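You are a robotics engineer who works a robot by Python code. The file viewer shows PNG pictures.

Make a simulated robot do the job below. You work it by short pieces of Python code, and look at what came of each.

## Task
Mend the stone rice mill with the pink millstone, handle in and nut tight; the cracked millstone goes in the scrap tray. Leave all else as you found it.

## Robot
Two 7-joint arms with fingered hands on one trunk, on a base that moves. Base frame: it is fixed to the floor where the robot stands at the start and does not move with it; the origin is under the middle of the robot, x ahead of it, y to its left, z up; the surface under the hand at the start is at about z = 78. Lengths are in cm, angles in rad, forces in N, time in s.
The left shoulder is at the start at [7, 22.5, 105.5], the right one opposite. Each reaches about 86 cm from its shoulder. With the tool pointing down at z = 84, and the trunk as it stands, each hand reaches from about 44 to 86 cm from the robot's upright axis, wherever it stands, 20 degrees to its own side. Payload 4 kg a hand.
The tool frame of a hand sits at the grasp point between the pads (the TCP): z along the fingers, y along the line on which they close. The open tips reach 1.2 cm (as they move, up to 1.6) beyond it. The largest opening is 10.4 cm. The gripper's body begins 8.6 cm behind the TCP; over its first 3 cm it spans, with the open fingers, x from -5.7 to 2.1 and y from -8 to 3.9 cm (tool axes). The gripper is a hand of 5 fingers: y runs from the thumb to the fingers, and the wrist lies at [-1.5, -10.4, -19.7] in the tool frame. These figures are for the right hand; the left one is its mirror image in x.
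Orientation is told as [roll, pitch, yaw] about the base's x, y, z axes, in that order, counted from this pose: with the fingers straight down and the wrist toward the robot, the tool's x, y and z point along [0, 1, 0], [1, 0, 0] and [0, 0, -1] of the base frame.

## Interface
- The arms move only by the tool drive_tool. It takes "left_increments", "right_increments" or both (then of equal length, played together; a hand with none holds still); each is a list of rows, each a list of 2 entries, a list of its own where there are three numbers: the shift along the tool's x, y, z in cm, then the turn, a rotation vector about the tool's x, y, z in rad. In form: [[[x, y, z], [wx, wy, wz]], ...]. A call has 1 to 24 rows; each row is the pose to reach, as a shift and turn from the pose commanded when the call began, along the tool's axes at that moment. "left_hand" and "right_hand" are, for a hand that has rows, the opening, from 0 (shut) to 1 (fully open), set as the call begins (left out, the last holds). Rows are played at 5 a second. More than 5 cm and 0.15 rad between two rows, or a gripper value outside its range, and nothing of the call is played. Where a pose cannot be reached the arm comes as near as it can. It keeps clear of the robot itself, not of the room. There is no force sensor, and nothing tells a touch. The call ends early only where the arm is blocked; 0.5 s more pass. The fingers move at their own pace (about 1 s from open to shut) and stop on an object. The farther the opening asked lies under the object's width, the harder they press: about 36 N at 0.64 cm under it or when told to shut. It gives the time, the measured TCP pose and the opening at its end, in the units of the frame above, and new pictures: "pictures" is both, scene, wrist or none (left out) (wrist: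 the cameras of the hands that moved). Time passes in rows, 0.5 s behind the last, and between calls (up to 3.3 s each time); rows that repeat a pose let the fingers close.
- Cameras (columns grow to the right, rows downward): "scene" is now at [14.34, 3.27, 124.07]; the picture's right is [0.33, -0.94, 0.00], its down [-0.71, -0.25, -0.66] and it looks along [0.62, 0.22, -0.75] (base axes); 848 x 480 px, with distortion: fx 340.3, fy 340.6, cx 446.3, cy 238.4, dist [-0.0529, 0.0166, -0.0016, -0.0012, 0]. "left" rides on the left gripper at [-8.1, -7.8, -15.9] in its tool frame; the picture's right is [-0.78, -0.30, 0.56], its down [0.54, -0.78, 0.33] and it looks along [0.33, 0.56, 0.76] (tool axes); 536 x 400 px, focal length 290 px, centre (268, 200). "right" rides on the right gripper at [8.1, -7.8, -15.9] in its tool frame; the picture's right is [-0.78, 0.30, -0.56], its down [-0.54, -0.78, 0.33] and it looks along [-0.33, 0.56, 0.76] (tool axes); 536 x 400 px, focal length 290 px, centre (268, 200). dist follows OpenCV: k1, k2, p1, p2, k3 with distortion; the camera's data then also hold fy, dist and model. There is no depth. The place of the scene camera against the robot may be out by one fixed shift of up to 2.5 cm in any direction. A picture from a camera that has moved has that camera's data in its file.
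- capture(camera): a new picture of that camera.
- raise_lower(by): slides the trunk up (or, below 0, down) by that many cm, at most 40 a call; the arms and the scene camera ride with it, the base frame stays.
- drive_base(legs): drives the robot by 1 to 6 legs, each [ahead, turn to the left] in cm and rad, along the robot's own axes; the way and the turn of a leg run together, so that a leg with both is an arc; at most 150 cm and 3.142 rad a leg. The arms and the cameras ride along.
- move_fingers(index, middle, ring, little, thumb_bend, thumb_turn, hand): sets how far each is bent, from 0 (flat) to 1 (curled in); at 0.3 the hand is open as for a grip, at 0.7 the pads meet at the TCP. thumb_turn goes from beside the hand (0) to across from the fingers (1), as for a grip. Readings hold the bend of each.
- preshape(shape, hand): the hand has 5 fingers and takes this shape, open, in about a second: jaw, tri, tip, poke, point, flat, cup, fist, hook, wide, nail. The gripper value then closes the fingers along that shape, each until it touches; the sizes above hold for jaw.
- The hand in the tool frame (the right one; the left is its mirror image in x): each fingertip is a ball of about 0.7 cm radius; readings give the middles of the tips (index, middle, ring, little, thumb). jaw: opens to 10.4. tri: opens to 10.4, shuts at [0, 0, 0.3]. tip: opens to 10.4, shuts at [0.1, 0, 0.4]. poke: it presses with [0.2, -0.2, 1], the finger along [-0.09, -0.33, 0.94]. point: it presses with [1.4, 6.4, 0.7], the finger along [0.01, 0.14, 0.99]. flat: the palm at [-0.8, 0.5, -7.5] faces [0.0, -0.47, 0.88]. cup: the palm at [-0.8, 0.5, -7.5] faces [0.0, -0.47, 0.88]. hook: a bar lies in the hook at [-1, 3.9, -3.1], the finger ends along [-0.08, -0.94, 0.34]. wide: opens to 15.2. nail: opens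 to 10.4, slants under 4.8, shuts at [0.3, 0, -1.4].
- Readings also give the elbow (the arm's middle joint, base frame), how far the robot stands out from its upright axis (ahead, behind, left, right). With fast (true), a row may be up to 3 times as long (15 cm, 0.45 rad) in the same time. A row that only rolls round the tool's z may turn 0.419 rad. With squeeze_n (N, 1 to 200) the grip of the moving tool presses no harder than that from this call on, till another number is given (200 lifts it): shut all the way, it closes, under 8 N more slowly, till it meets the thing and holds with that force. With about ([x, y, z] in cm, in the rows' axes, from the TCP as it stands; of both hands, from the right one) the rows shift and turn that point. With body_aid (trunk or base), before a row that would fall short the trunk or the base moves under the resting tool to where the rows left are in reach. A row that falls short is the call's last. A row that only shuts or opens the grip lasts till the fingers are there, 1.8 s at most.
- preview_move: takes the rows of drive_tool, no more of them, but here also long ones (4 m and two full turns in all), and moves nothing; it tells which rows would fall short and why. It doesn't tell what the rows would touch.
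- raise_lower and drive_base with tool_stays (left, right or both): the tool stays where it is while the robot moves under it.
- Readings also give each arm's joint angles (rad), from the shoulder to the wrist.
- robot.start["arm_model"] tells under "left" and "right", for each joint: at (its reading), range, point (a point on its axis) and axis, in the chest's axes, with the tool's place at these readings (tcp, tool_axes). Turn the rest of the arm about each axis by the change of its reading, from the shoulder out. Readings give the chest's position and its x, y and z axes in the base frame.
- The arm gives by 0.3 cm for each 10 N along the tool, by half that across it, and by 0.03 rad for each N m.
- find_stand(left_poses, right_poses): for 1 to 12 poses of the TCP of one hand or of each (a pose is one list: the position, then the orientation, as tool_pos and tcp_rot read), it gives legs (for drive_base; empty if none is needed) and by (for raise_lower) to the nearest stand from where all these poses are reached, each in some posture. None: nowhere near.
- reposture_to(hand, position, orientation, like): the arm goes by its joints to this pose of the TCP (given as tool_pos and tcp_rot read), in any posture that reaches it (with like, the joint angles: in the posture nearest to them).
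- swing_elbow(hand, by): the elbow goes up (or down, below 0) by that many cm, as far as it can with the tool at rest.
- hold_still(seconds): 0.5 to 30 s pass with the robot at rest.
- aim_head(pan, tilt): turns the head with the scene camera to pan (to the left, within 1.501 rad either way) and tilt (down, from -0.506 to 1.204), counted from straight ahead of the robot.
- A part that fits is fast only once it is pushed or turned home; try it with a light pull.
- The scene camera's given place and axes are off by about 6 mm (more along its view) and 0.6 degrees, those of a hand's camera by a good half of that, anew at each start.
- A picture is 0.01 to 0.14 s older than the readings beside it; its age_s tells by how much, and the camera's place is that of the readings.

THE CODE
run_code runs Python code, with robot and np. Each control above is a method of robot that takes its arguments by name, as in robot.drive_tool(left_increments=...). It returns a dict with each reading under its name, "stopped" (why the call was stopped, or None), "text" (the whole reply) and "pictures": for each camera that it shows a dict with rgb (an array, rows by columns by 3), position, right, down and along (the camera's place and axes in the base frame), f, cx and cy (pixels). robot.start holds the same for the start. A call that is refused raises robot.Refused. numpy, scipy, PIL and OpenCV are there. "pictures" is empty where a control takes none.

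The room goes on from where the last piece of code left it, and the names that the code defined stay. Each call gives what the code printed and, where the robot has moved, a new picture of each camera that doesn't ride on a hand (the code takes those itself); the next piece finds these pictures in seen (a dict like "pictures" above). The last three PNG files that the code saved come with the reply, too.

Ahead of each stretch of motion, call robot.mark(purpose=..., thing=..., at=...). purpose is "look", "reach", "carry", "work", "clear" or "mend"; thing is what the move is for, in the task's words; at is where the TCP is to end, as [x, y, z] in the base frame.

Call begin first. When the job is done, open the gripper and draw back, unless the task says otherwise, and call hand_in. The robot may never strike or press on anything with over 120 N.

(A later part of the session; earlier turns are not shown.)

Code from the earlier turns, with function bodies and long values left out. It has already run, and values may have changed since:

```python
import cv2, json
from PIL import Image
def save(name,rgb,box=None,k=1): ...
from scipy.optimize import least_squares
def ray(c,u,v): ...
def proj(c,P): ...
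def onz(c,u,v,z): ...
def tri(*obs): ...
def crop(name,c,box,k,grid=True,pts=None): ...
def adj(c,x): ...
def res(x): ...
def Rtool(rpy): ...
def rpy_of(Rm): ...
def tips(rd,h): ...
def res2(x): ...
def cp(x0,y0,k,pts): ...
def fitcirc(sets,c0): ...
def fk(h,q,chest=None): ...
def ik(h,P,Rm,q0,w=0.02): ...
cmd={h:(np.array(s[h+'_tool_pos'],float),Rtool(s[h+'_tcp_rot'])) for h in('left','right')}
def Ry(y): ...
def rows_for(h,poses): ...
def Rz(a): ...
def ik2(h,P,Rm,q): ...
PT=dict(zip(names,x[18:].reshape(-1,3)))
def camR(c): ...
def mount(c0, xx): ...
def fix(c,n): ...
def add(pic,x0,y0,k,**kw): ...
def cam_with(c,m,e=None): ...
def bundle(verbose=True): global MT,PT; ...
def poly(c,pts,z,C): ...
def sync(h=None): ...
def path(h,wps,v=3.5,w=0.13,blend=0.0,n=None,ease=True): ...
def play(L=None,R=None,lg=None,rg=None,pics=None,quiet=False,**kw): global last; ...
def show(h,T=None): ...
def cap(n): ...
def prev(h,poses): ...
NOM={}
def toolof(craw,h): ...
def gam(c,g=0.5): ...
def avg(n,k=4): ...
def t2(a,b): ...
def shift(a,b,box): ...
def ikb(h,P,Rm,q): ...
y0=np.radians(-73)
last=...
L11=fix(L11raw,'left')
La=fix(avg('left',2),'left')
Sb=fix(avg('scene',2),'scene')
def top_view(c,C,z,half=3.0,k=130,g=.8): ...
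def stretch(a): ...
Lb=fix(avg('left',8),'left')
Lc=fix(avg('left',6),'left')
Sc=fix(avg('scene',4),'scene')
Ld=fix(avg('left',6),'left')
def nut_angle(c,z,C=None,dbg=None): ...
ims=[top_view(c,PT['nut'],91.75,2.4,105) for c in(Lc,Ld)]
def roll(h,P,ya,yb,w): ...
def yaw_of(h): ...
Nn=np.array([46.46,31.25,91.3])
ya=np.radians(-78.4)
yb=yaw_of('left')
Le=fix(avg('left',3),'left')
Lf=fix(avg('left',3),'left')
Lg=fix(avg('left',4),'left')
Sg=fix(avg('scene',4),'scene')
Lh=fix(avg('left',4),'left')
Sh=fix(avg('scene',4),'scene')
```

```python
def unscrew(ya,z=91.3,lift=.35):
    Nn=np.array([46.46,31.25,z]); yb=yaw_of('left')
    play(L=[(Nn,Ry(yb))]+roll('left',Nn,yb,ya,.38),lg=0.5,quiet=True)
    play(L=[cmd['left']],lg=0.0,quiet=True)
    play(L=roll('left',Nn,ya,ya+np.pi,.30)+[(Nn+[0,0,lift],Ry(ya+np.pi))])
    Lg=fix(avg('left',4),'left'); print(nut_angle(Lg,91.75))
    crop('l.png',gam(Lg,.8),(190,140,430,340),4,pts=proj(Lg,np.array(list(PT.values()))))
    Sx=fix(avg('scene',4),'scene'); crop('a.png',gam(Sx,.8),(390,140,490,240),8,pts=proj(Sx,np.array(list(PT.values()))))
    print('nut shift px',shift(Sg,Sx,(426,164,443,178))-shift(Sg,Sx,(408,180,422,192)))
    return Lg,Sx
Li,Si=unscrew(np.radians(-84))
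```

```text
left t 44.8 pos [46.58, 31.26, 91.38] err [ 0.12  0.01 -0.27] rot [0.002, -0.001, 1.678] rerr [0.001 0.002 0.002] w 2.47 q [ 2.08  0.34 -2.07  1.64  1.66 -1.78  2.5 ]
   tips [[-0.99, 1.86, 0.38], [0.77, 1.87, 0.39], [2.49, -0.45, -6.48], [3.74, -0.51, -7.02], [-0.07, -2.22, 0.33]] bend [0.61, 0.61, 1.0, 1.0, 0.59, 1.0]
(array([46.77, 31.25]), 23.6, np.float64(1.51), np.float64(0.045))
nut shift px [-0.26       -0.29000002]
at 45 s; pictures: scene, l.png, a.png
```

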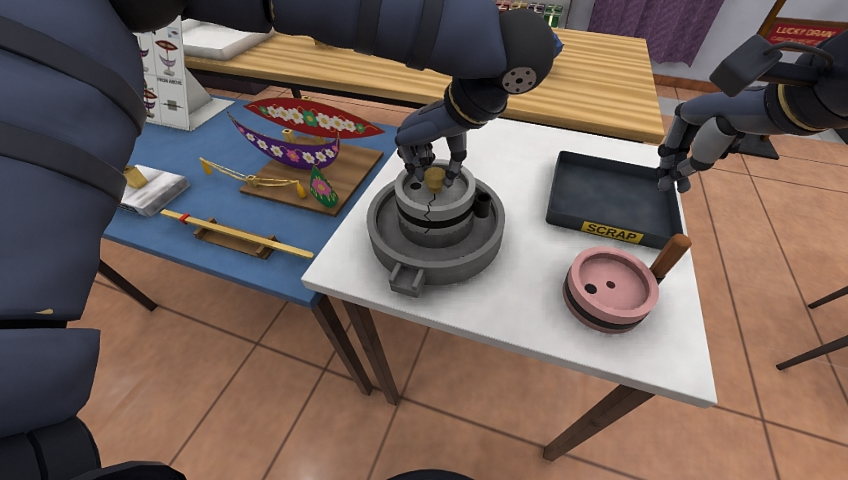

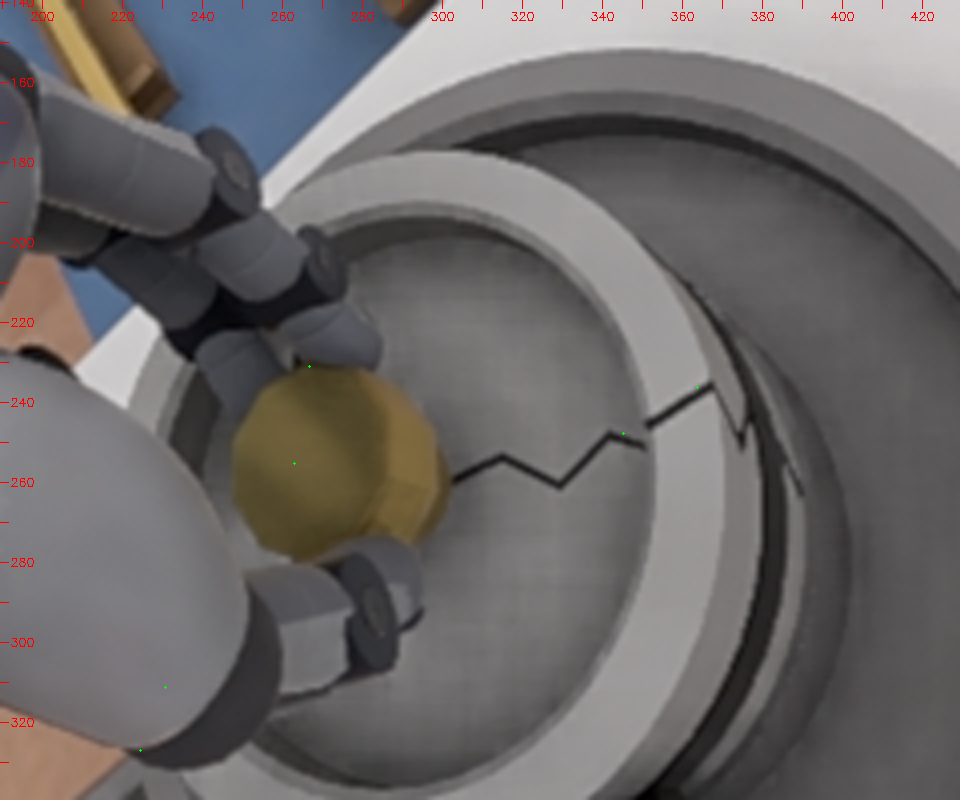

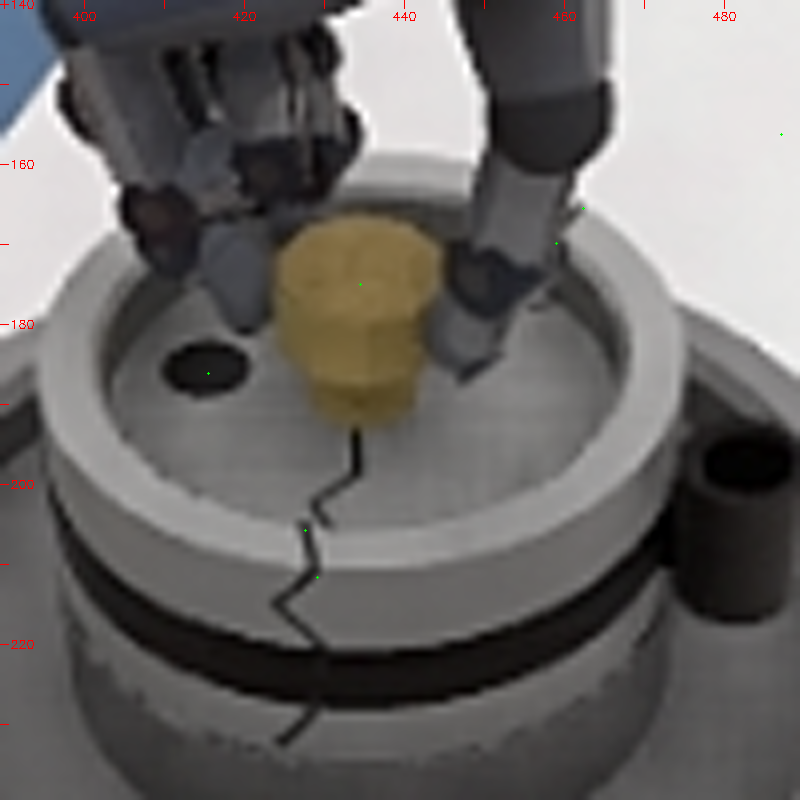

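```python
Li,Si=unscrew(np.radians(-84),z=91.35)
```

```text
left t 52.4 pos [46.49, 31.46, 91.41] err [ 0.03  0.21 -0.29] rot [0.003, -0.001, 1.683] rerr [0.001 0.003 0.007] w 2.42 q [ 2.07  0.34 -2.06  1.64  1.66 -1.78  2.5 ]
   tips [[-0.95, 1.81, 0.41], [0.88, 1.91, 0.48], [2.62, -0.46, -6.61], [3.73, -0.5, -7.0], [-0.08, -2.21, 0.26]] bend [0.61, 0.61, 1.0, 1.0, 0.58, 1.0]
(array([46.55, 31.37]), 20.8, np.float64(1.54), np.float64(0.063))
nut shift px [-0.28999996 -0.70000005]
at 52 s; pictures: scene, l.png, a.png
```

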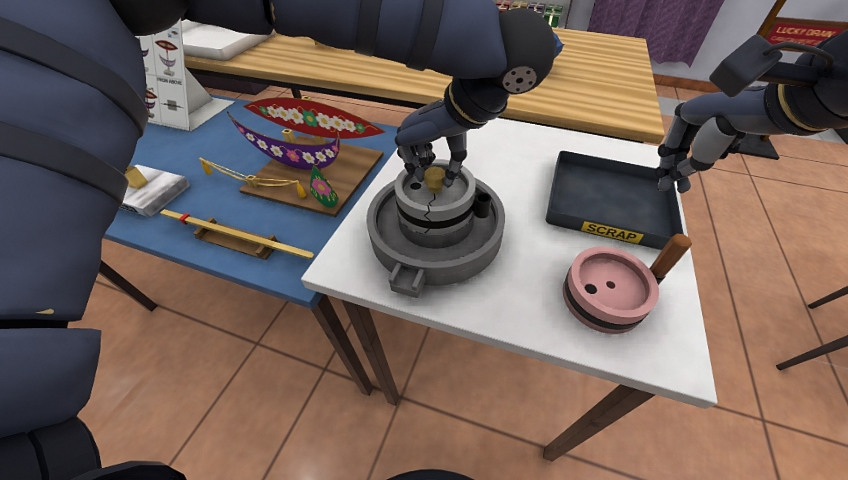

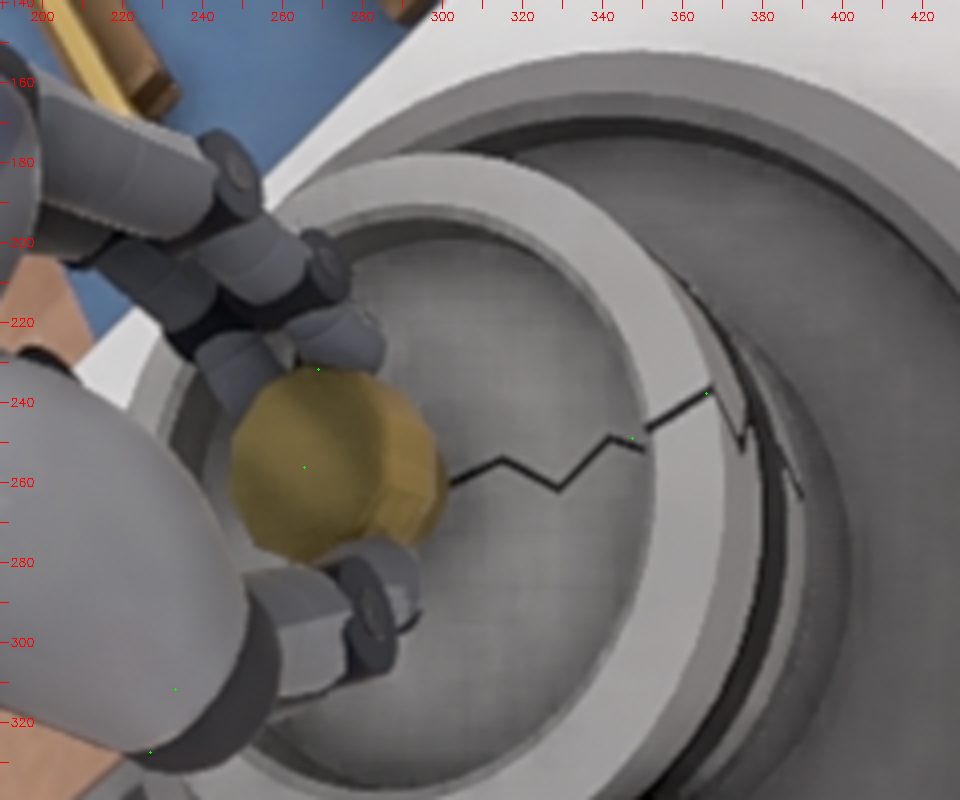

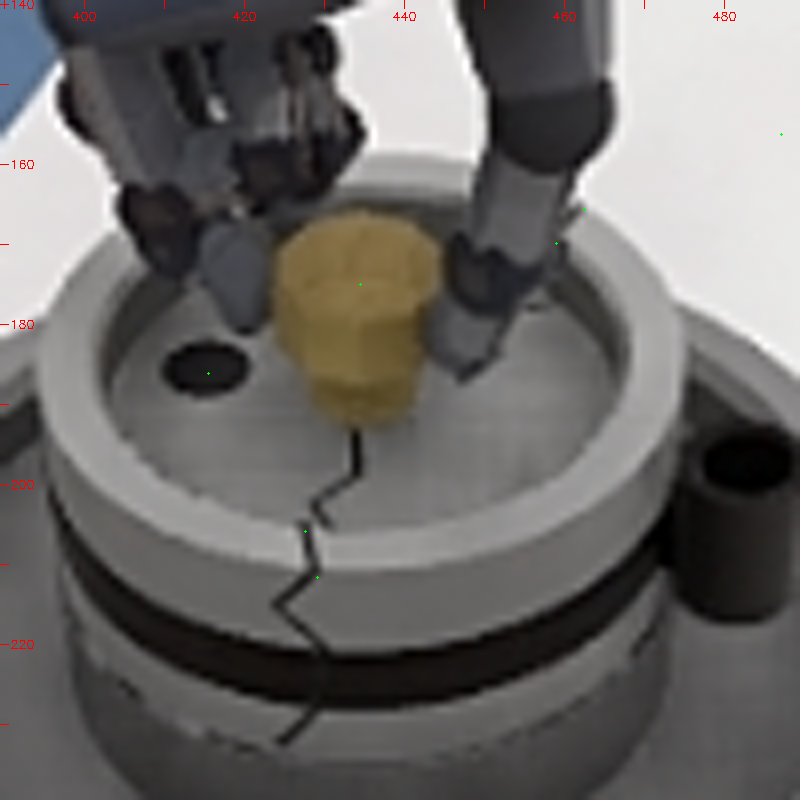

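```python
c=cmd['left'][0]
prev('left',[(c,Ry(y)) for y in np.arange(1.4,-3.1,-.3)])
def unscrew(ya,yb2,z=91.3,lift=.35):
    Nn=np.array([46.46,31.25,z]); yb=yaw_of('left')
    if not play(L=[(Nn,Ry(yb))]+roll('left',Nn,yb,ya,.38),lg=0.5,quiet=True): return None,None
    play(L=[cmd['left']],lg=0.0,quiet=True)
    play(L=roll('left',Nn,ya,yb2,.30)+[(Nn+[0,0,lift],Ry(yb2))])
    Lg=fix(avg('left',4),'left'); print(nut_angle(Lg,91.85))
    crop('l.png',gam(Lg,.8),(190,140,430,340),4,pts=proj(Lg,np.array(list(PT.values()))))
    Sx=fix(avg('scene',4),'scene'); crop('a.png',gam(Sx,.8),(390,140,490,240),8,pts=proj(Sx,np.array(list(PT.values()))))
    print('nut shift px',shift(Sg,Sx,(426,164,443,178))-shift(Sg,Sx,(408,180,422,192)))
    return Lg,Sx
Li,Si=unscrew(np.radians(-123),np.radians(100),z=91.42)
```

```text
left hand would fall short: row 11, 12, 13, 14, 15 (row 11: joint 3, 7 at its end (1 is at the shoulder); short by 0.1 cm and 1.937 rad; another posture of the arm reaches the last pose; with body_aid the robot looks for a place from which the rows are in reach)
left fingertips at the last pose, as now bent (base frame): [[44.4, 31.6, 91.3], [45.0, 29.8, 91.3], [47.8, 29.0, 98.3], [48.2, 27.9, 98.7], [48.5, 32.0, 91.4]]
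left t 60.8 pos [46.45, 31.32, 91.53] err [-0.01  0.07 -0.24] rot [-0.005, -0.001, 1.748] rerr [ 0.002 -0.005  0.003] w 2.58 q [ 2.08  0.32 -2.09  1.61  1.7  -1.79  2.55]
   tips [[-0.89, 1.97, 0.39], [0.87, 1.89, 0.41], [2.51, -0.45, -6.63], [3.69, -0.59, -6.96], [-0.06, -2.28, 0.3]] bend [0.61, 0.61, 1.0, 1.0, 0.58, 1.0]
(array([46.63, 31.24]), 20.9, np.float64(1.53), np.float64(0.067))
nut shift px [ 0.17 -0.88]
at 61 s; pictures: scene, l.png, a.png
```

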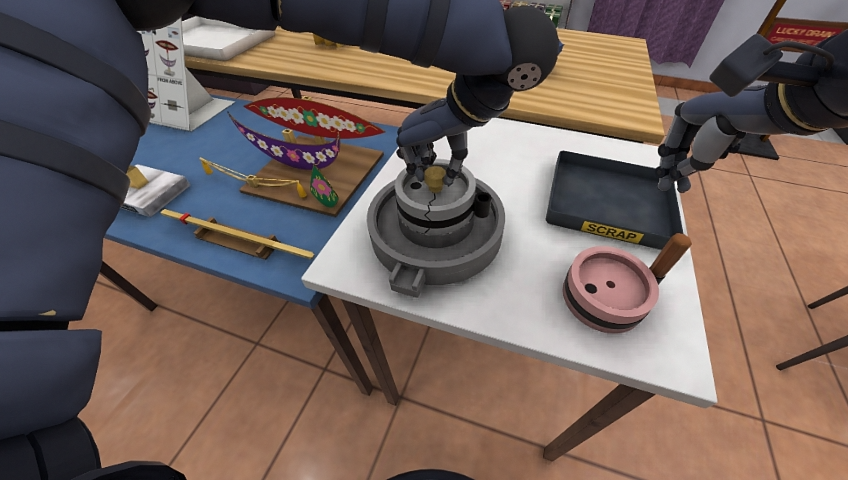

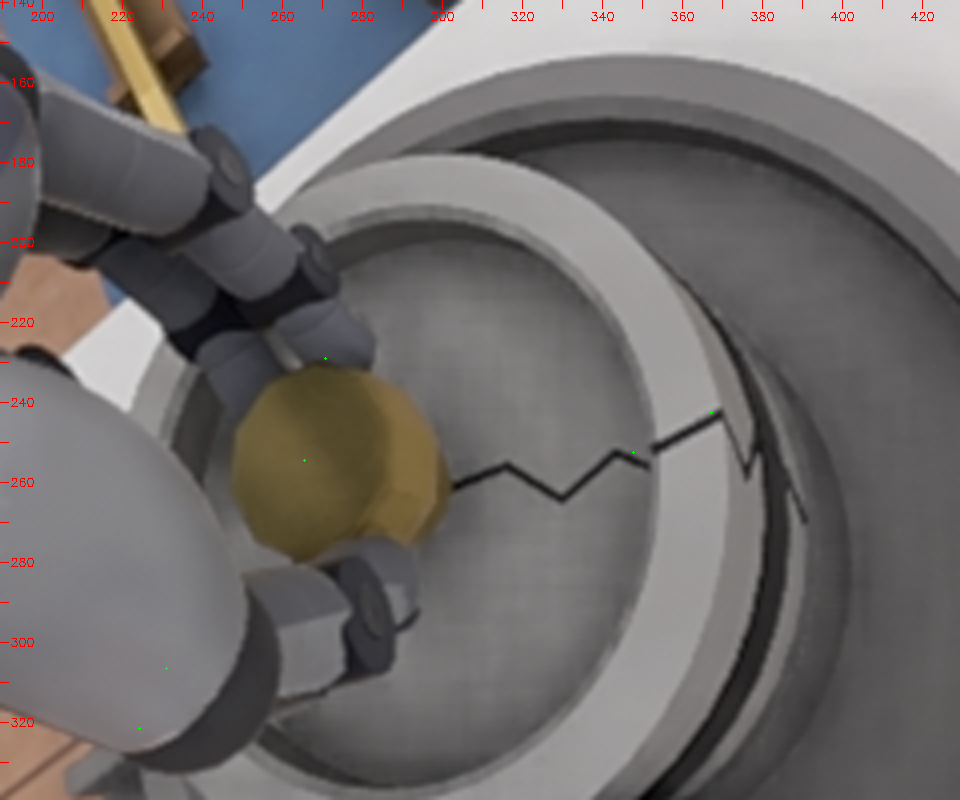

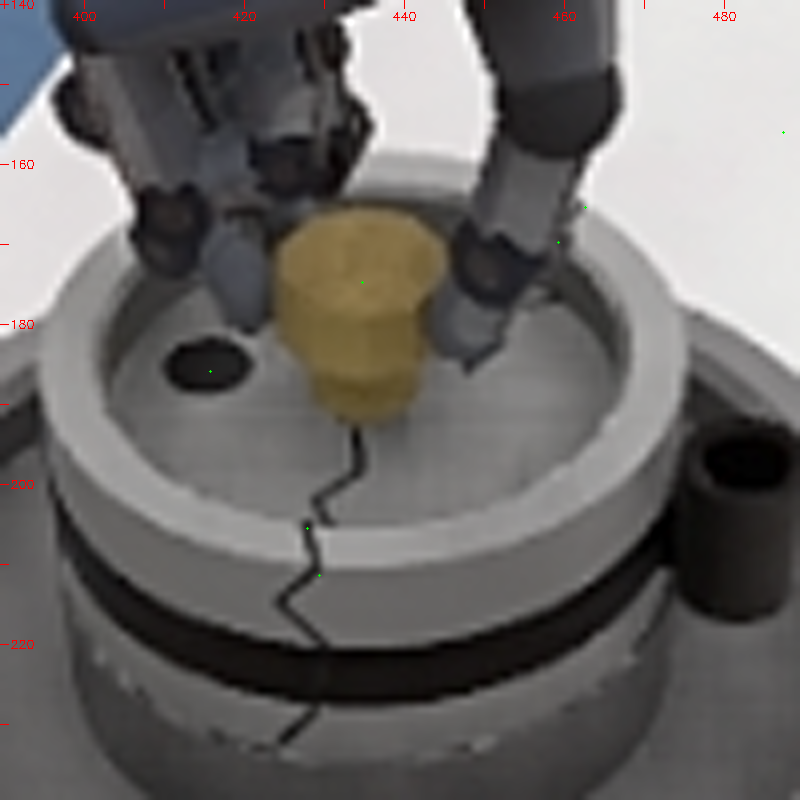

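```python
Li,Si=unscrew(np.radians(-123),np.radians(100),z=91.48)
```

```text
left t 69.3 pos [46.52, 31.32, 91.62] err [ 0.06  0.07 -0.21] rot [-0.003, 0.004, 1.746] rerr [-0.003 -0.004  0.001] w 2.57 q [ 2.07  0.33 -2.07  1.61  1.69 -1.8   2.55]
   tips [[-0.83, 1.87, 0.35], [0.93, 1.81, 0.39], [2.47, -0.35, -6.55], [3.67, -0.53, -7.06], [0.02, -2.15, 0.35]] bend [0.61, 0.61, 1.0, 1.0, 0.58, 1.0]
(array([46.5 , 31.23]), 25.0, np.float64(1.54), np.float64(0.054))
nut shift px [-0.05      -1.1800001]
at 69 s; pictures: scene, l.png, a.png
```

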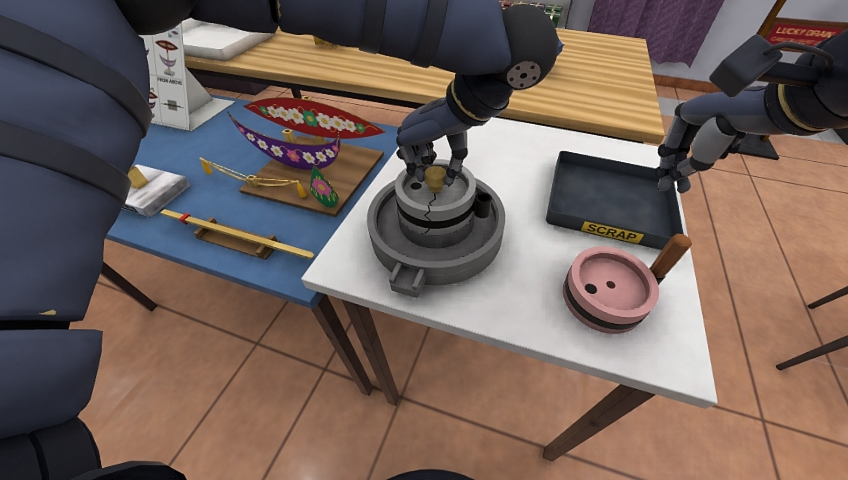

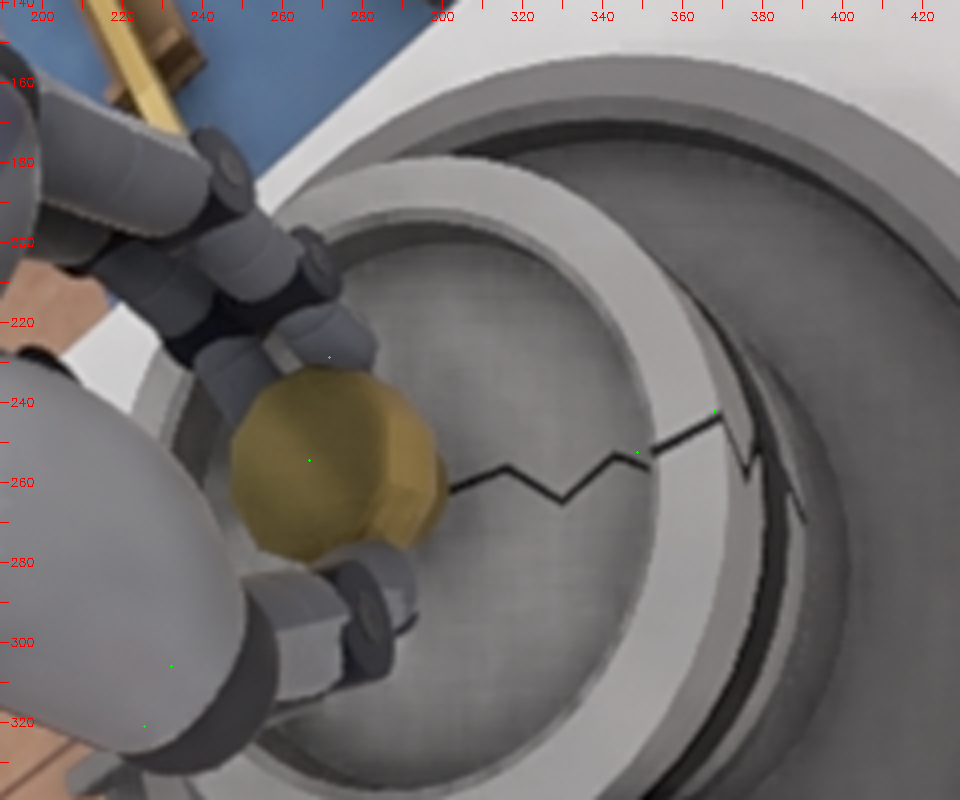

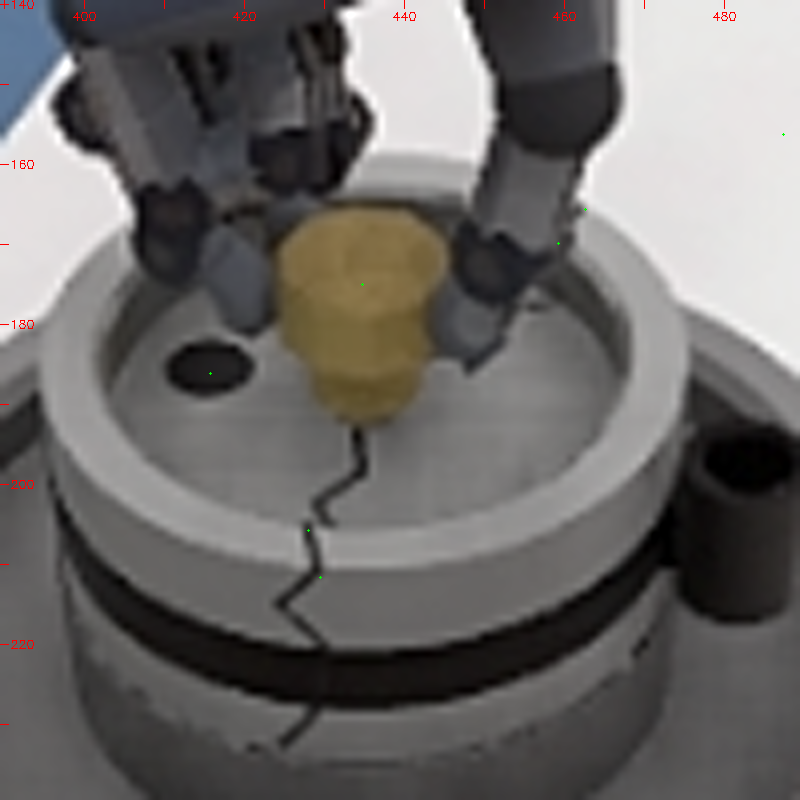

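```python
Li,Si=unscrew(np.radians(-119),np.radians(100),z=91.54,lift=.5)
```

```text
left t 77.4 pos [46.52, 31.33, 91.66] err [ 0.06  0.08 -0.38] rot [-0.004, 0.003, 1.75] rerr [-0.002 -0.004  0.005] w 2.43 q [ 2.07  0.33 -2.07  1.61  1.69 -1.8   2.55]
   tips [[-0.92, 1.87, 0.41], [0.9, 1.79, 0.45], [2.51, -0.45, -6.56], [3.67, -0.6, -7.15], [-0.09, -2.26, 0.27]] bend [0.61, 0.61, 1.0, 1.0, 0.59, 1.0]
(array([46.52, 31.3 ]), 26.4, np.float64(1.56), np.float64(0.048))
nut shift px [-0.37      -1.6299999]
at 77 s; pictures: scene, l.png, a.png
```

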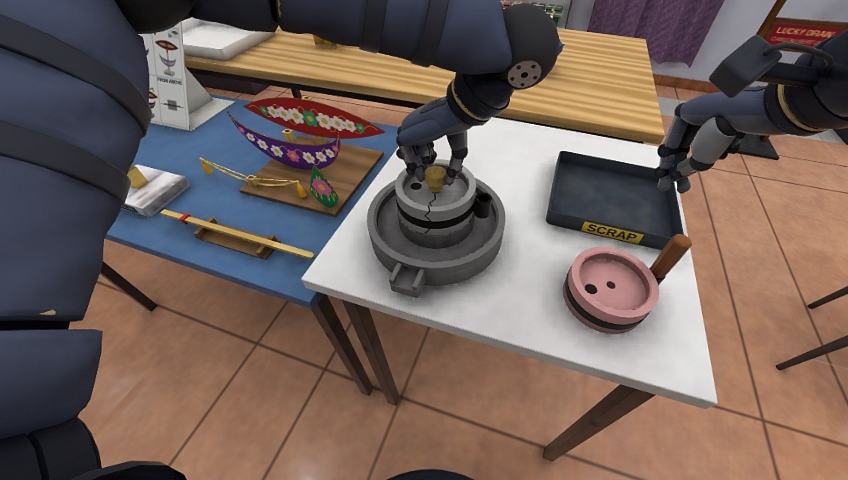

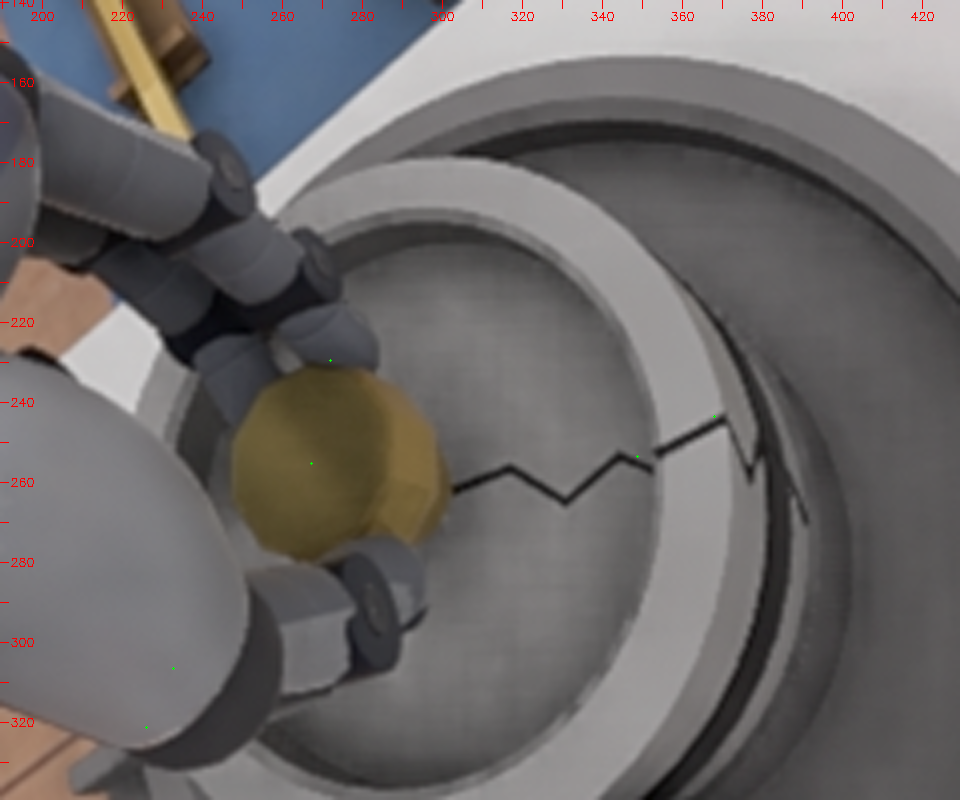

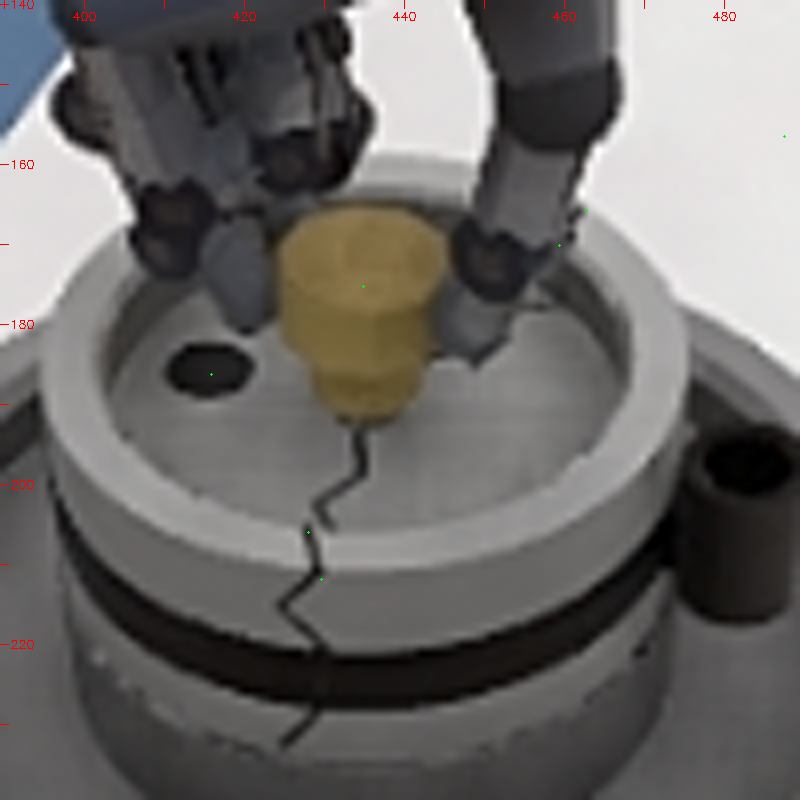

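```python
z=91.54; turns=1330
for i in range(2):
    z+=.06
    Li,Si=unscrew(np.radians(-118),np.radians(100),z=z,lift=.45); turns+=218
    lag=cmd['left'][0][2]-last['left_tool_pos'][2]; print('turns',turns/360,'lag',lag)
    if lag<0.2: break
```

```text
left t 85.4 pos [46.42, 31.3, 91.9] err [-0.04  0.05 -0.15] rot [-0.001, -0.001, 1.748] rerr [ 0.001 -0.001  0.003] w 2.45 q [ 2.09  0.32 -2.09  1.61  1.71 -1.78  2.54]
   tips [[-0.95, 1.85, 0.42], [0.88, 1.9, 0.34], [2.5, -0.41, -6.55], [3.67, -0.48, -7.01], [-0.14, -2.26, 0.26]] bend [0.61, 0.62, 1.0, 1.0, 0.59, 1.0]
(array([46.14, 31.53]), 24.7, np.float64(1.61), np.float64(0.105))
Traceback (most recent call last):
  File "code44", line 5, in <module>
    Li,Si=unscrew(np.radians(-118),np.radians(100),z=z,lift=.45); turns+=218
          ~~~~~~~^^^^^^^^^^^^^^^^^^^^^^^^^^^^^^^^^^^^^^^^^^^^^^^
  File "code41", line 12, in unscrew
    print('nut shift px',shift(Sg,Sx,(426,164,443,178))-shift(Sg,Sx,(408,180,422,192)))
                         ~~~~~^^^^^^^^^^^^^^^^^^^^^^^^^
  File "code25", line 7, in shift
    Wm=np.eye(2,3,dtype=np.float32); cv2.findTransformECC(g(a),g(b),Wm,cv2.MOTION_TRANSLATION,(3,200,1e-6),None,1); return Wm[:,2].round(2)
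                                     ~~~~~~~~~~~~~~~~~~~~^^^^^^^^^^^^^^^^^^^^^^^^^^^^^^^^^^^^^^^^^^^^^^^^^^^^^^^^^
cv2.error: OpenCV(4.12.0) /io/opencv/modules/video/src/ecc.cpp:574: error: (-7:Iterations do not converge) NaN encountered. in function 'findTransformECC'
at 85 s; pictures: scene, l.png, a.png
```

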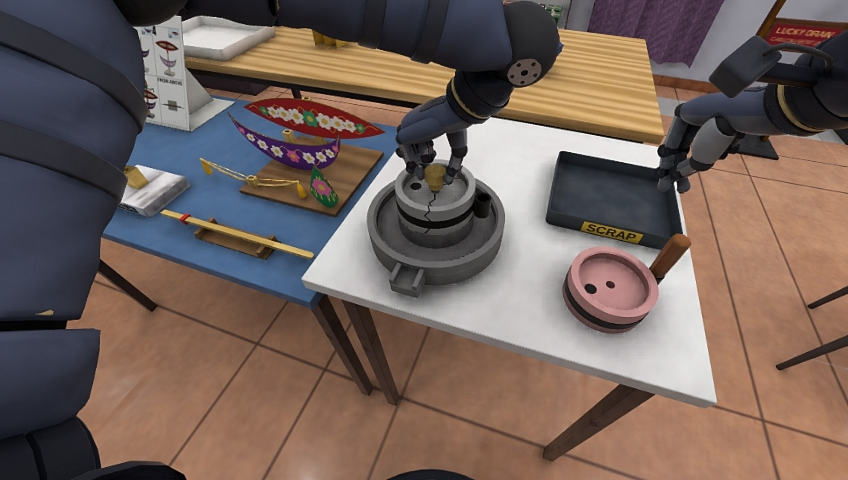

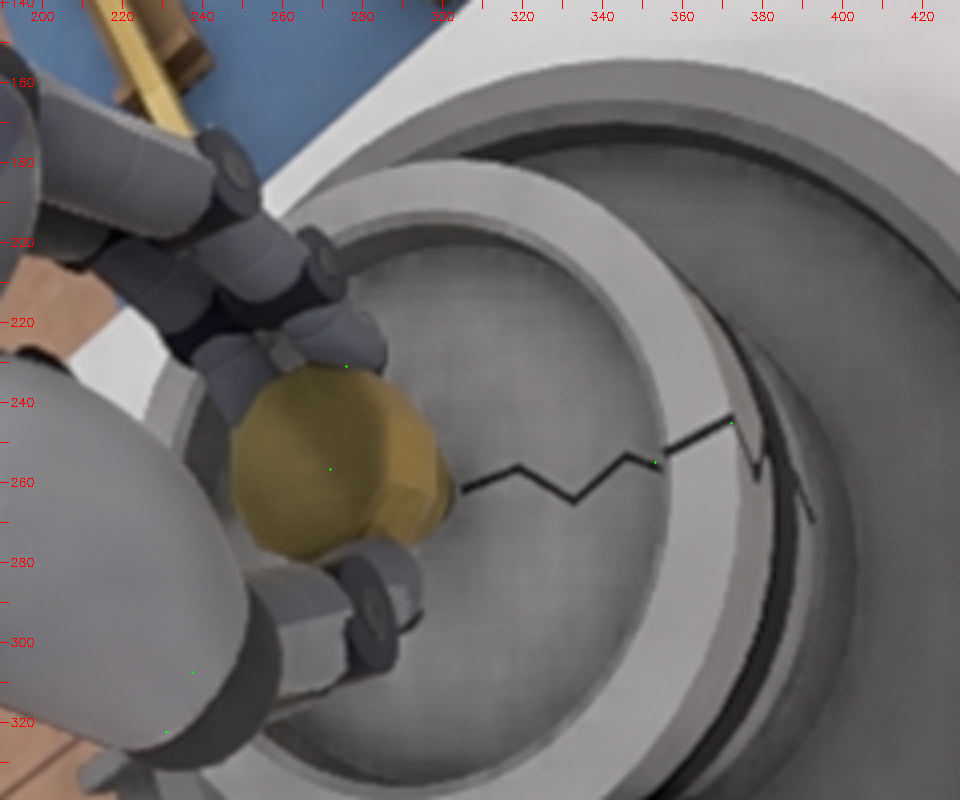

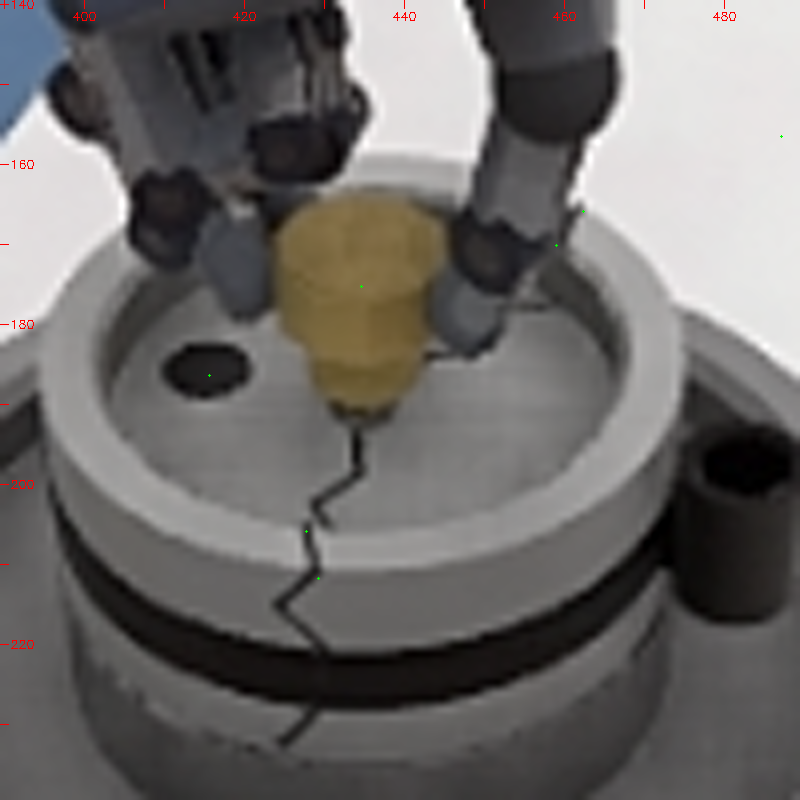

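```python
NUTOFF=(np.array([46.46,31.25,91.6]),cmd['left'][1].copy()); Lnut=Li if 'Li' in dir() else None
robot.mark(purpose='carry',thing='nut',at=[46.46,31.25,95.0])
play(L=path('left',[([46.46,31.25,92.8],cmd['left'][1])],v=.4,ease=False)+[(np.array([46.46,31.25,zz]),cmd['left'][1]) for zz in(93.5,94.3,95.0)])
Lj=fix(avg('left',4),'left')
crop('l.png',gam(Lj,.8),(210,180,370,320),6,pts=proj(Lj,np.array(list(PT.values()))))
Sj=fix(avg('scene',4),'scene'); crop('a.png',gam(Sj,.8),(390,120,490,220),9,pts=proj(Sj,np.array(list(PT.values()))))
```

```text
left t 86.9 pos [46.42, 31.21, 95.06] err [-0.04 -0.04  0.06] rot [-0.001, 0.0, 1.746] rerr [ 0.    -0.001  0.001] w 2.45 q [ 2.13  0.32 -2.06  1.59  1.73 -1.83  2.5 ]
   tips [[-0.95, 1.85, 0.42], [0.88, 1.9, 0.34], [2.5, -0.41, -6.55], [3.67, -0.48, -7.01], [-0.14, -2.26, 0.26]] bend [0.61, 0.62, 1.0, 1.0, 0.59, 1.0]
at 87 s; pictures: scene, l.png, a.png
```

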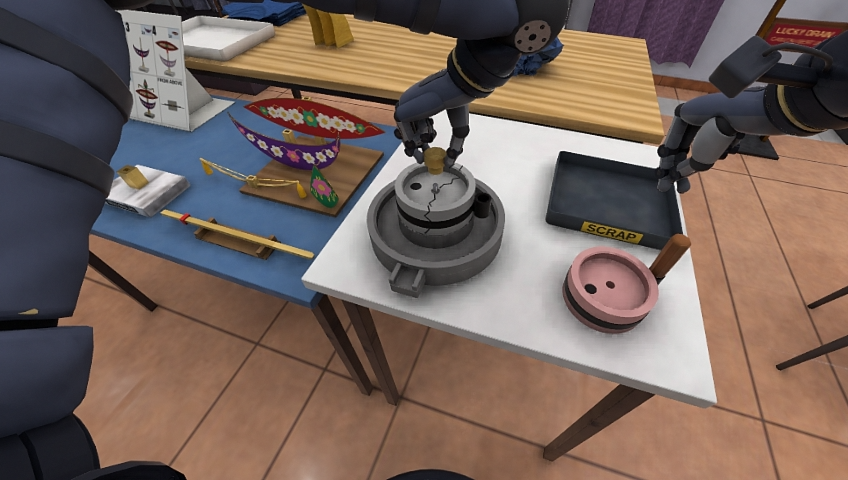

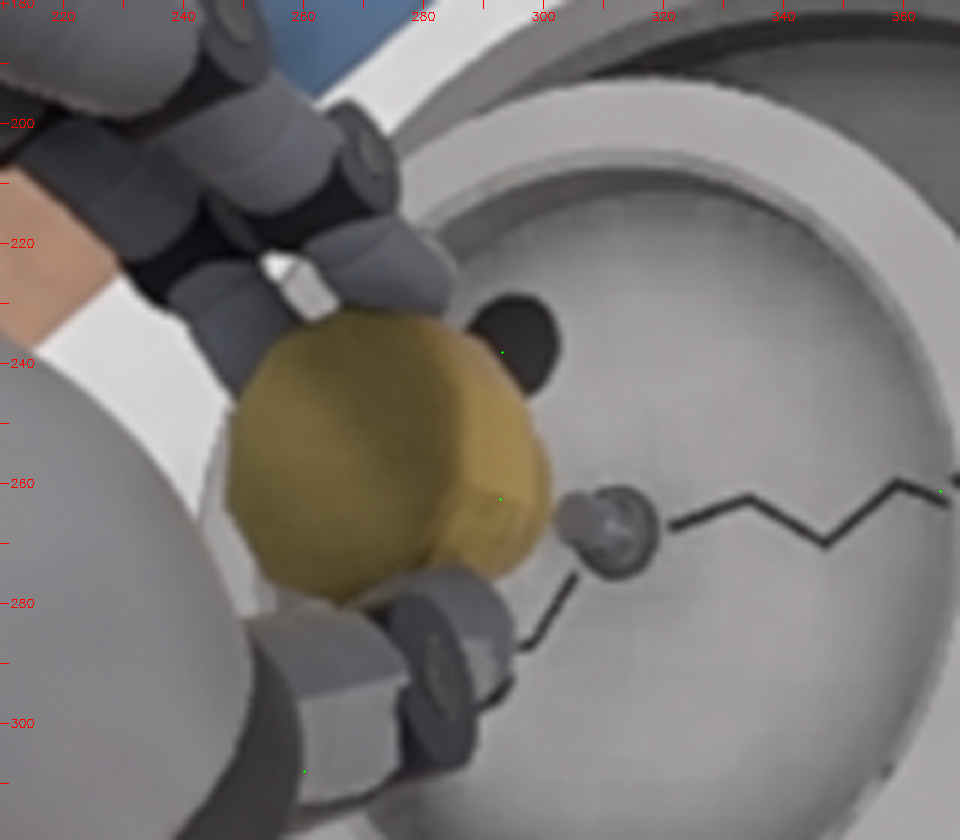

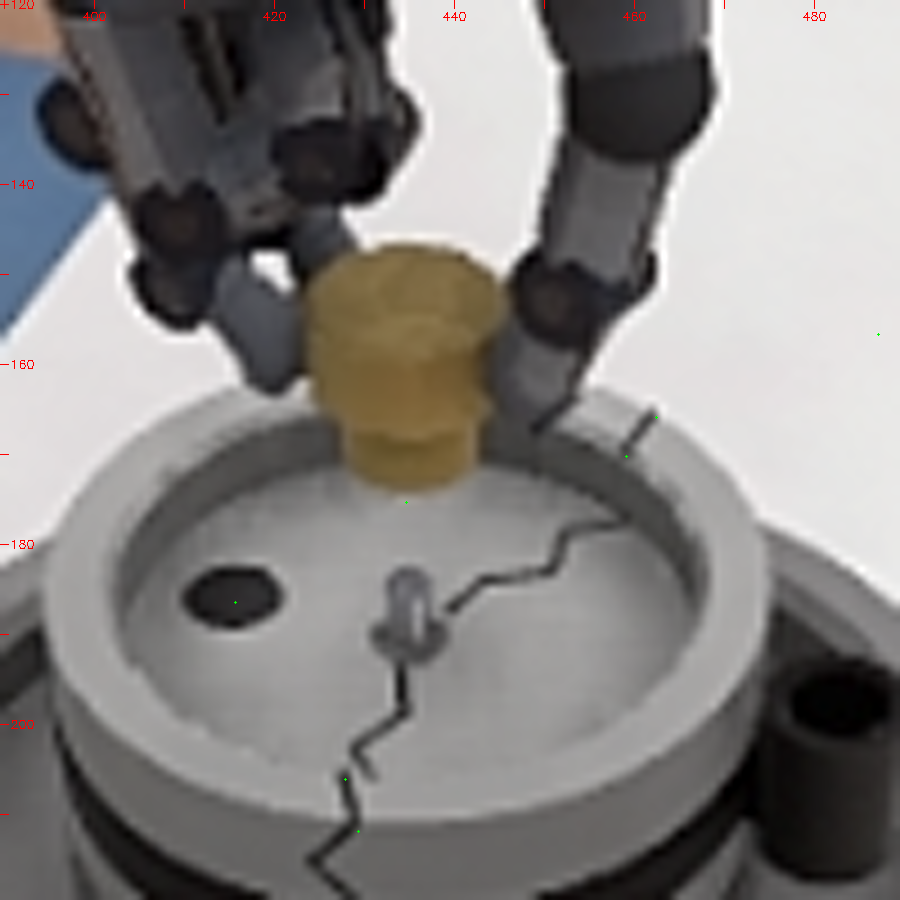

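```python
print('spindle top',tri((Lj,*cp(210,180,6,[(578,516)])[0]),(Sj,*cp(390,120,9,[(408,582)])[0])))
print('hole',tri((Lj,*cp(210,180,6,[(617,532)])[0]),(Sj,*cp(390,120,9,[(409,640)])[0])))
def onplane_tool(c,uv,P,Rm,xt):
    o,d=ray(c,*uv); o=Rm.T@(o-P); d=Rm.T@d; return (o+d*(xt-o[0])/d[0]).round(2)
Pn=np.array([46.46,31.25,91.15])
for nm,XY,xt in[('idx PIP',(503,215),-1.5),('idx PIP out',(528,210),-1.0),('idx DIP',(474,287),-1.6),('mid PIP out',(546,160),1.0),('idx MCP',(487,60),-1.3),('thumb MCP out',(198,160),0.3),('ring PIP',(415,135),3),]:
    print(nm,onplane_tool(Sb,cp(360,120,5,[XY])[0],Pn,Ry(y0+np.radians(36)),xt))
for nm,XY,xt in[('idx PIP out',(186,222),-0.8),('mid PIP',(282,260),2.2),('thumb MCP out',(542,175),0.3)]:
    print(nm,onplane_tool(Sc,cp(360,120,5,[XY])[0],Pn,Ry(y0+np.pi),xt))
for y in(-.3,-.1,.1,.3):
    q,e=ikb('right',[46.45,31.3,88],Ry(y),np.array(last['right_joint angles'])); print(y,q.round(2),round(e,3))
for y in(.8,1.0,1.2,1.4):
    q,e=ikb('right',[51,2.3,80],Ry(y),np.array(last['right_joint angles'])); print('pink',y,q.round(2),round(e,3))
```

```text
spindle top (array([46.57, 31.36, 89.82]), [0.04, 0.04])
hole (array([46.53, 31.34, 88.56]), [0.03, 0.03])
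idx PIP [-1.5   3.37 -3.12]
idx PIP out [-1.    4.31 -2.75]
idx DIP [-1.6   2.51 -0.8 ]
mid PIP out [ 1.    5.57 -2.9 ]
idx MCP [-1.3   2.81 -8.08]
thumb MCP out [ 0.3  -4.9  -5.43]
ring PIP [ 3.    2.09 -3.16]
idx PIP out [-0.8   6.53 -0.56]
mid PIP [ 2.2   1.95 -2.43]
thumb MCP out [ 0.3  -5.07 -5.68]
-0.3 [ 1.61 -0.35 -1.54  1.07 -2.16  1.86 -1.23] 0.0
-0.1 [ 1.6  -0.27 -1.53  1.19 -2.19  1.78 -1.36] 0.0
0.1 [ 1.59 -0.2  -1.52  1.3  -2.21  1.69 -1.5 ] 0.0
0.3 [ 1.58 -0.14 -1.51  1.38 -2.22  1.59 -1.65] 0.0
pink 0.8 [ 1.29  0.91 -1.43  2.13 -2.21  1.11 -2.33] 0.0
pink 1.0 [ 1.3   0.94 -1.44  2.08 -2.06  1.   -2.62] 0.0
pink 1.2 [ 1.29  0.94 -1.42  2.02 -1.87  0.94 -2.94] 0.0
pink 1.4 [ 2.14  0.68 -2.52  2.02 -1.58  0.26 -2.95] 0.092
at 87 s; pictures: none, as the robot has not moved
```

```python
M=np.array([46.5,31.33]); ym=0.05
robot.mark(purpose='reach',thing='cracked millstone',at=[46.5,31.8,87.0])
last=robot.preshape(shape='wide',hand='right'); show('right')
Lp=path('left',[([47.5,37,98],Ry(1.2)),([51,50,99],Ry(-0.2)),([52,51,99],Ry(-0.9))],v=3,w=.14,blend=.6)
Rp=path('right',[([52,12,98.5],Ry(.45)),([M[0],M[1]+.5,95],Ry(ym))],v=3.2,blend=.7)
print(len(Lp),len(Rp))
Rp=[cmd['right']]*(len(Lp)-len(Rp))+Rp
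def campos(h,T): return T[0]+T[1]@NOM[h][0]
for a,b in zip(Lp,Rp):
    wl=a[0]+a[1]@np.array([1.5,-10.4,-19.7]); wr=b[0]+b[1]@np.array([-1.5,-10.4,-19.7])
    A=[a[0],campos('left',a),wl,a[0]+[0,0,9]];B=[b[0],campos('right',b),wr,b[0]+[0,0,9],b[0]+b[1]@np.array([0,9,-2])]
    print(a[0].round(0),b[0].round(0),round(min(np.linalg.norm(u-v) for u in A for v in B),1))
print(robot.preview_move(left_increments=rows_for('left',Lp),right_increments=rows_for('right',Rp))['text'])
R12=cap('right'); crop('r.png',R12,(0,0,536,400),2,pts=proj(R12,tips(last,'right')))
```

```text
right t 87.8 pos [55.64, 2.45, 98.06] err [ 0.14 -0.05  0.06] rot [-0.003, 0.002, 0.7] rerr [-0.004 -0.     0.   ] w 14.59 q [ 1.64  0.83 -1.26  1.93 -1.82  1.4  -2.43]
   tips [[0.69, 8.03, -1.21], [-0.97, 7.87, -1.04], [-2.78, 7.82, -1.32], [-4.59, 6.67, -2.69], [-0.05, -7.81, -0.95]] bend [0.16, 0.18, 0.17, 0.19, 0.0, 1.0]
20 11
[47. 32. 95.] [56.  2. 98.] 18.0
[47. 34. 96.] [56.  2. 98.] 19.7
[47. 35. 97.] [56.  2. 98.] 21.5
[47. 36. 98.] [56.  2. 98.] 23.7
[48. 38. 98.] [56.  2. 98.] 24.6
[48. 39. 98.] [56.  2. 98.] 25.2
[48. 40. 98.] [56.  2. 98.] 26.0
[49. 42. 98.] [56.  2. 98.] 27.1
[49. 43. 98.] [56.  2. 98.] 28.5
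[49. 44. 99.] [55.  4. 98.] 28.0
[50. 46. 99.] [54.  7. 98.] 26.2
[50. 47. 99.] [53. 10. 98.] 24.6
[51. 48. 99.] [52. 13. 98.] 23.2
[51. 49. 99.] [51. 16. 98.] 22.0
[51. 50. 99.] [50. 19. 97.] 20.4
[51. 50. 99.] [49. 22. 97.] 18.7
[52. 51. 99.] [48. 25. 96.] 17.0
[52. 51. 99.] [48. 28. 96.] 15.4
[52. 51. 99.] [47. 31. 95.] 14.0
[52. 51. 99.] [46. 32. 95.] 13.4
every row is in reach
left fingertips at the last pose, as now bent (base frame): [[52.3, 49.0, 98.6], [53.8, 50.1, 98.7], [53.7, 52.9, 105.6], [54.6, 53.7, 106.0], [50.6, 52.7, 98.7]]
right fingertips at the last pose, as now bent (base frame): [[54.6, 32.9, 96.2], [54.5, 31.2, 96.0], [54.5, 29.4, 96.3], [53.5, 27.5, 97.7], [38.7, 31.2, 95.9]]
at 88 s; pictures: scene, r.png
```

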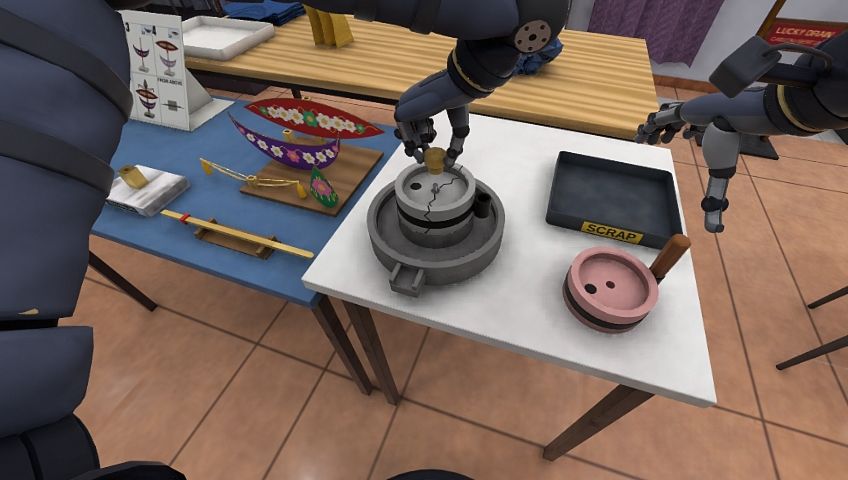

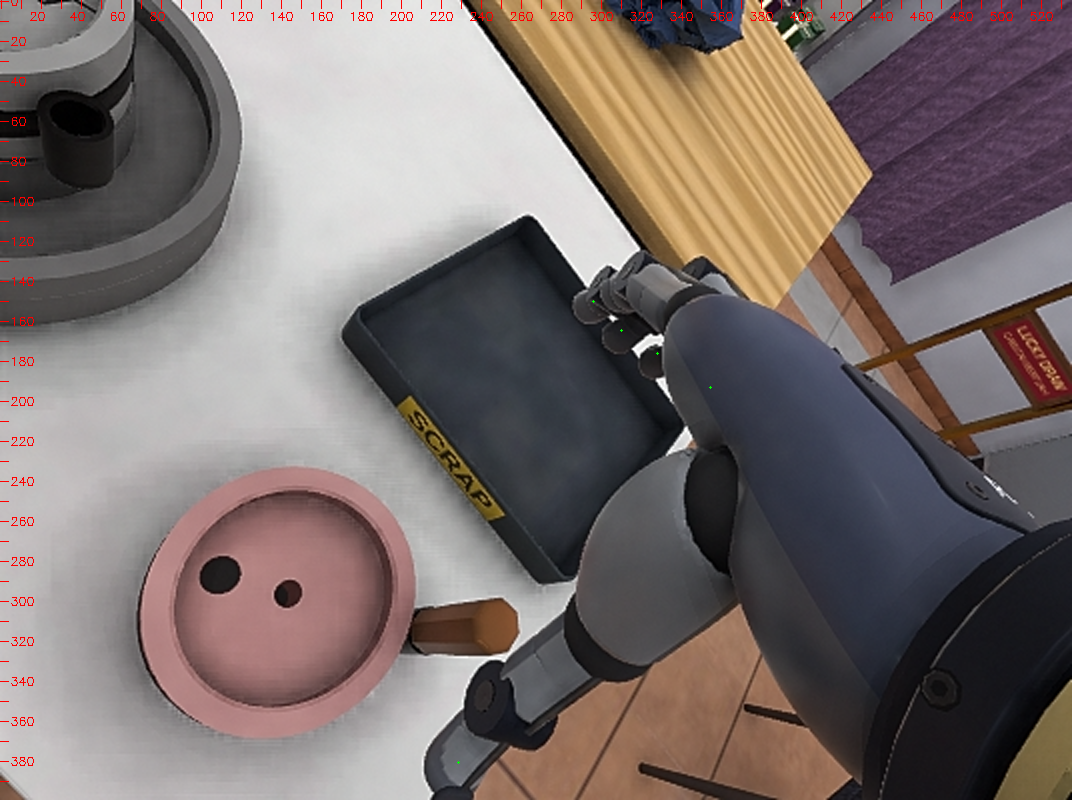

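```python
play(L=Lp,R=Rp)
R13raw=avg('right',3);R13=fix(R13raw,'right');L13=fix(avg('left',3),'left')
def circ(C,z,r,n=48): a=np.arange(n)*2*np.pi/n; return np.stack([C[0]+r*np.cos(a),C[1]+r*np.sin(a),np.full(n,z)],1)
pts=np.vstack([circ(M,90.05,6.2),[[M[0],M[1],88.6],[M[0],M[1],89.85]],tips(last,'right')])
crop('r.png',gam(R13,.8),(80,120,380,400),3.5.__int__(),pts=proj(R13,pts)); crop('l.png',gam(L13,.8),(200,0,536,300),3,pts=proj(L13,pts))
```

```text
left t 92.5 pos [52.06, 50.94, 99.14] err [ 0.06 -0.06  0.14] rot [0.0, -0.002, -0.899] rerr [-0.002 -0.001  0.001] w 2.48 q [ 1.84  0.73 -1.66  0.78  2.23 -1.49 -1.11]
   tips [[-0.85, 1.75, 0.36], [0.77, 1.93, 0.27], [2.5, -0.41, -6.55], [3.67, -0.48, -7.01], [0.12, -2.19, 0.34]] bend [0.61, 0.61, 1.0, 1.0, 0.59, 1.0]
right t 92.5 pos [46.57, 31.86, 94.73] err [ 0.07  0.03 -0.27] rot [-0.006, 0.002, 0.049] rerr [-0.006  0.002 -0.001] w 15.17 q [ 1.82 -0.24 -1.57  1.21 -1.97  1.68 -1.49]
   tips [[0.52, 8.21, -1.46], [-1.1, 8.25, -1.3], [-2.74, 8.4, -1.66], [-4.57, 7.79, -3.82], [-0.02, -8.28, -1.46]] bend [0.14, 0.16, 0.13, 0.0, 0.0, 1.0]
at 93 s; pictures: scene, r.png, l.png
```

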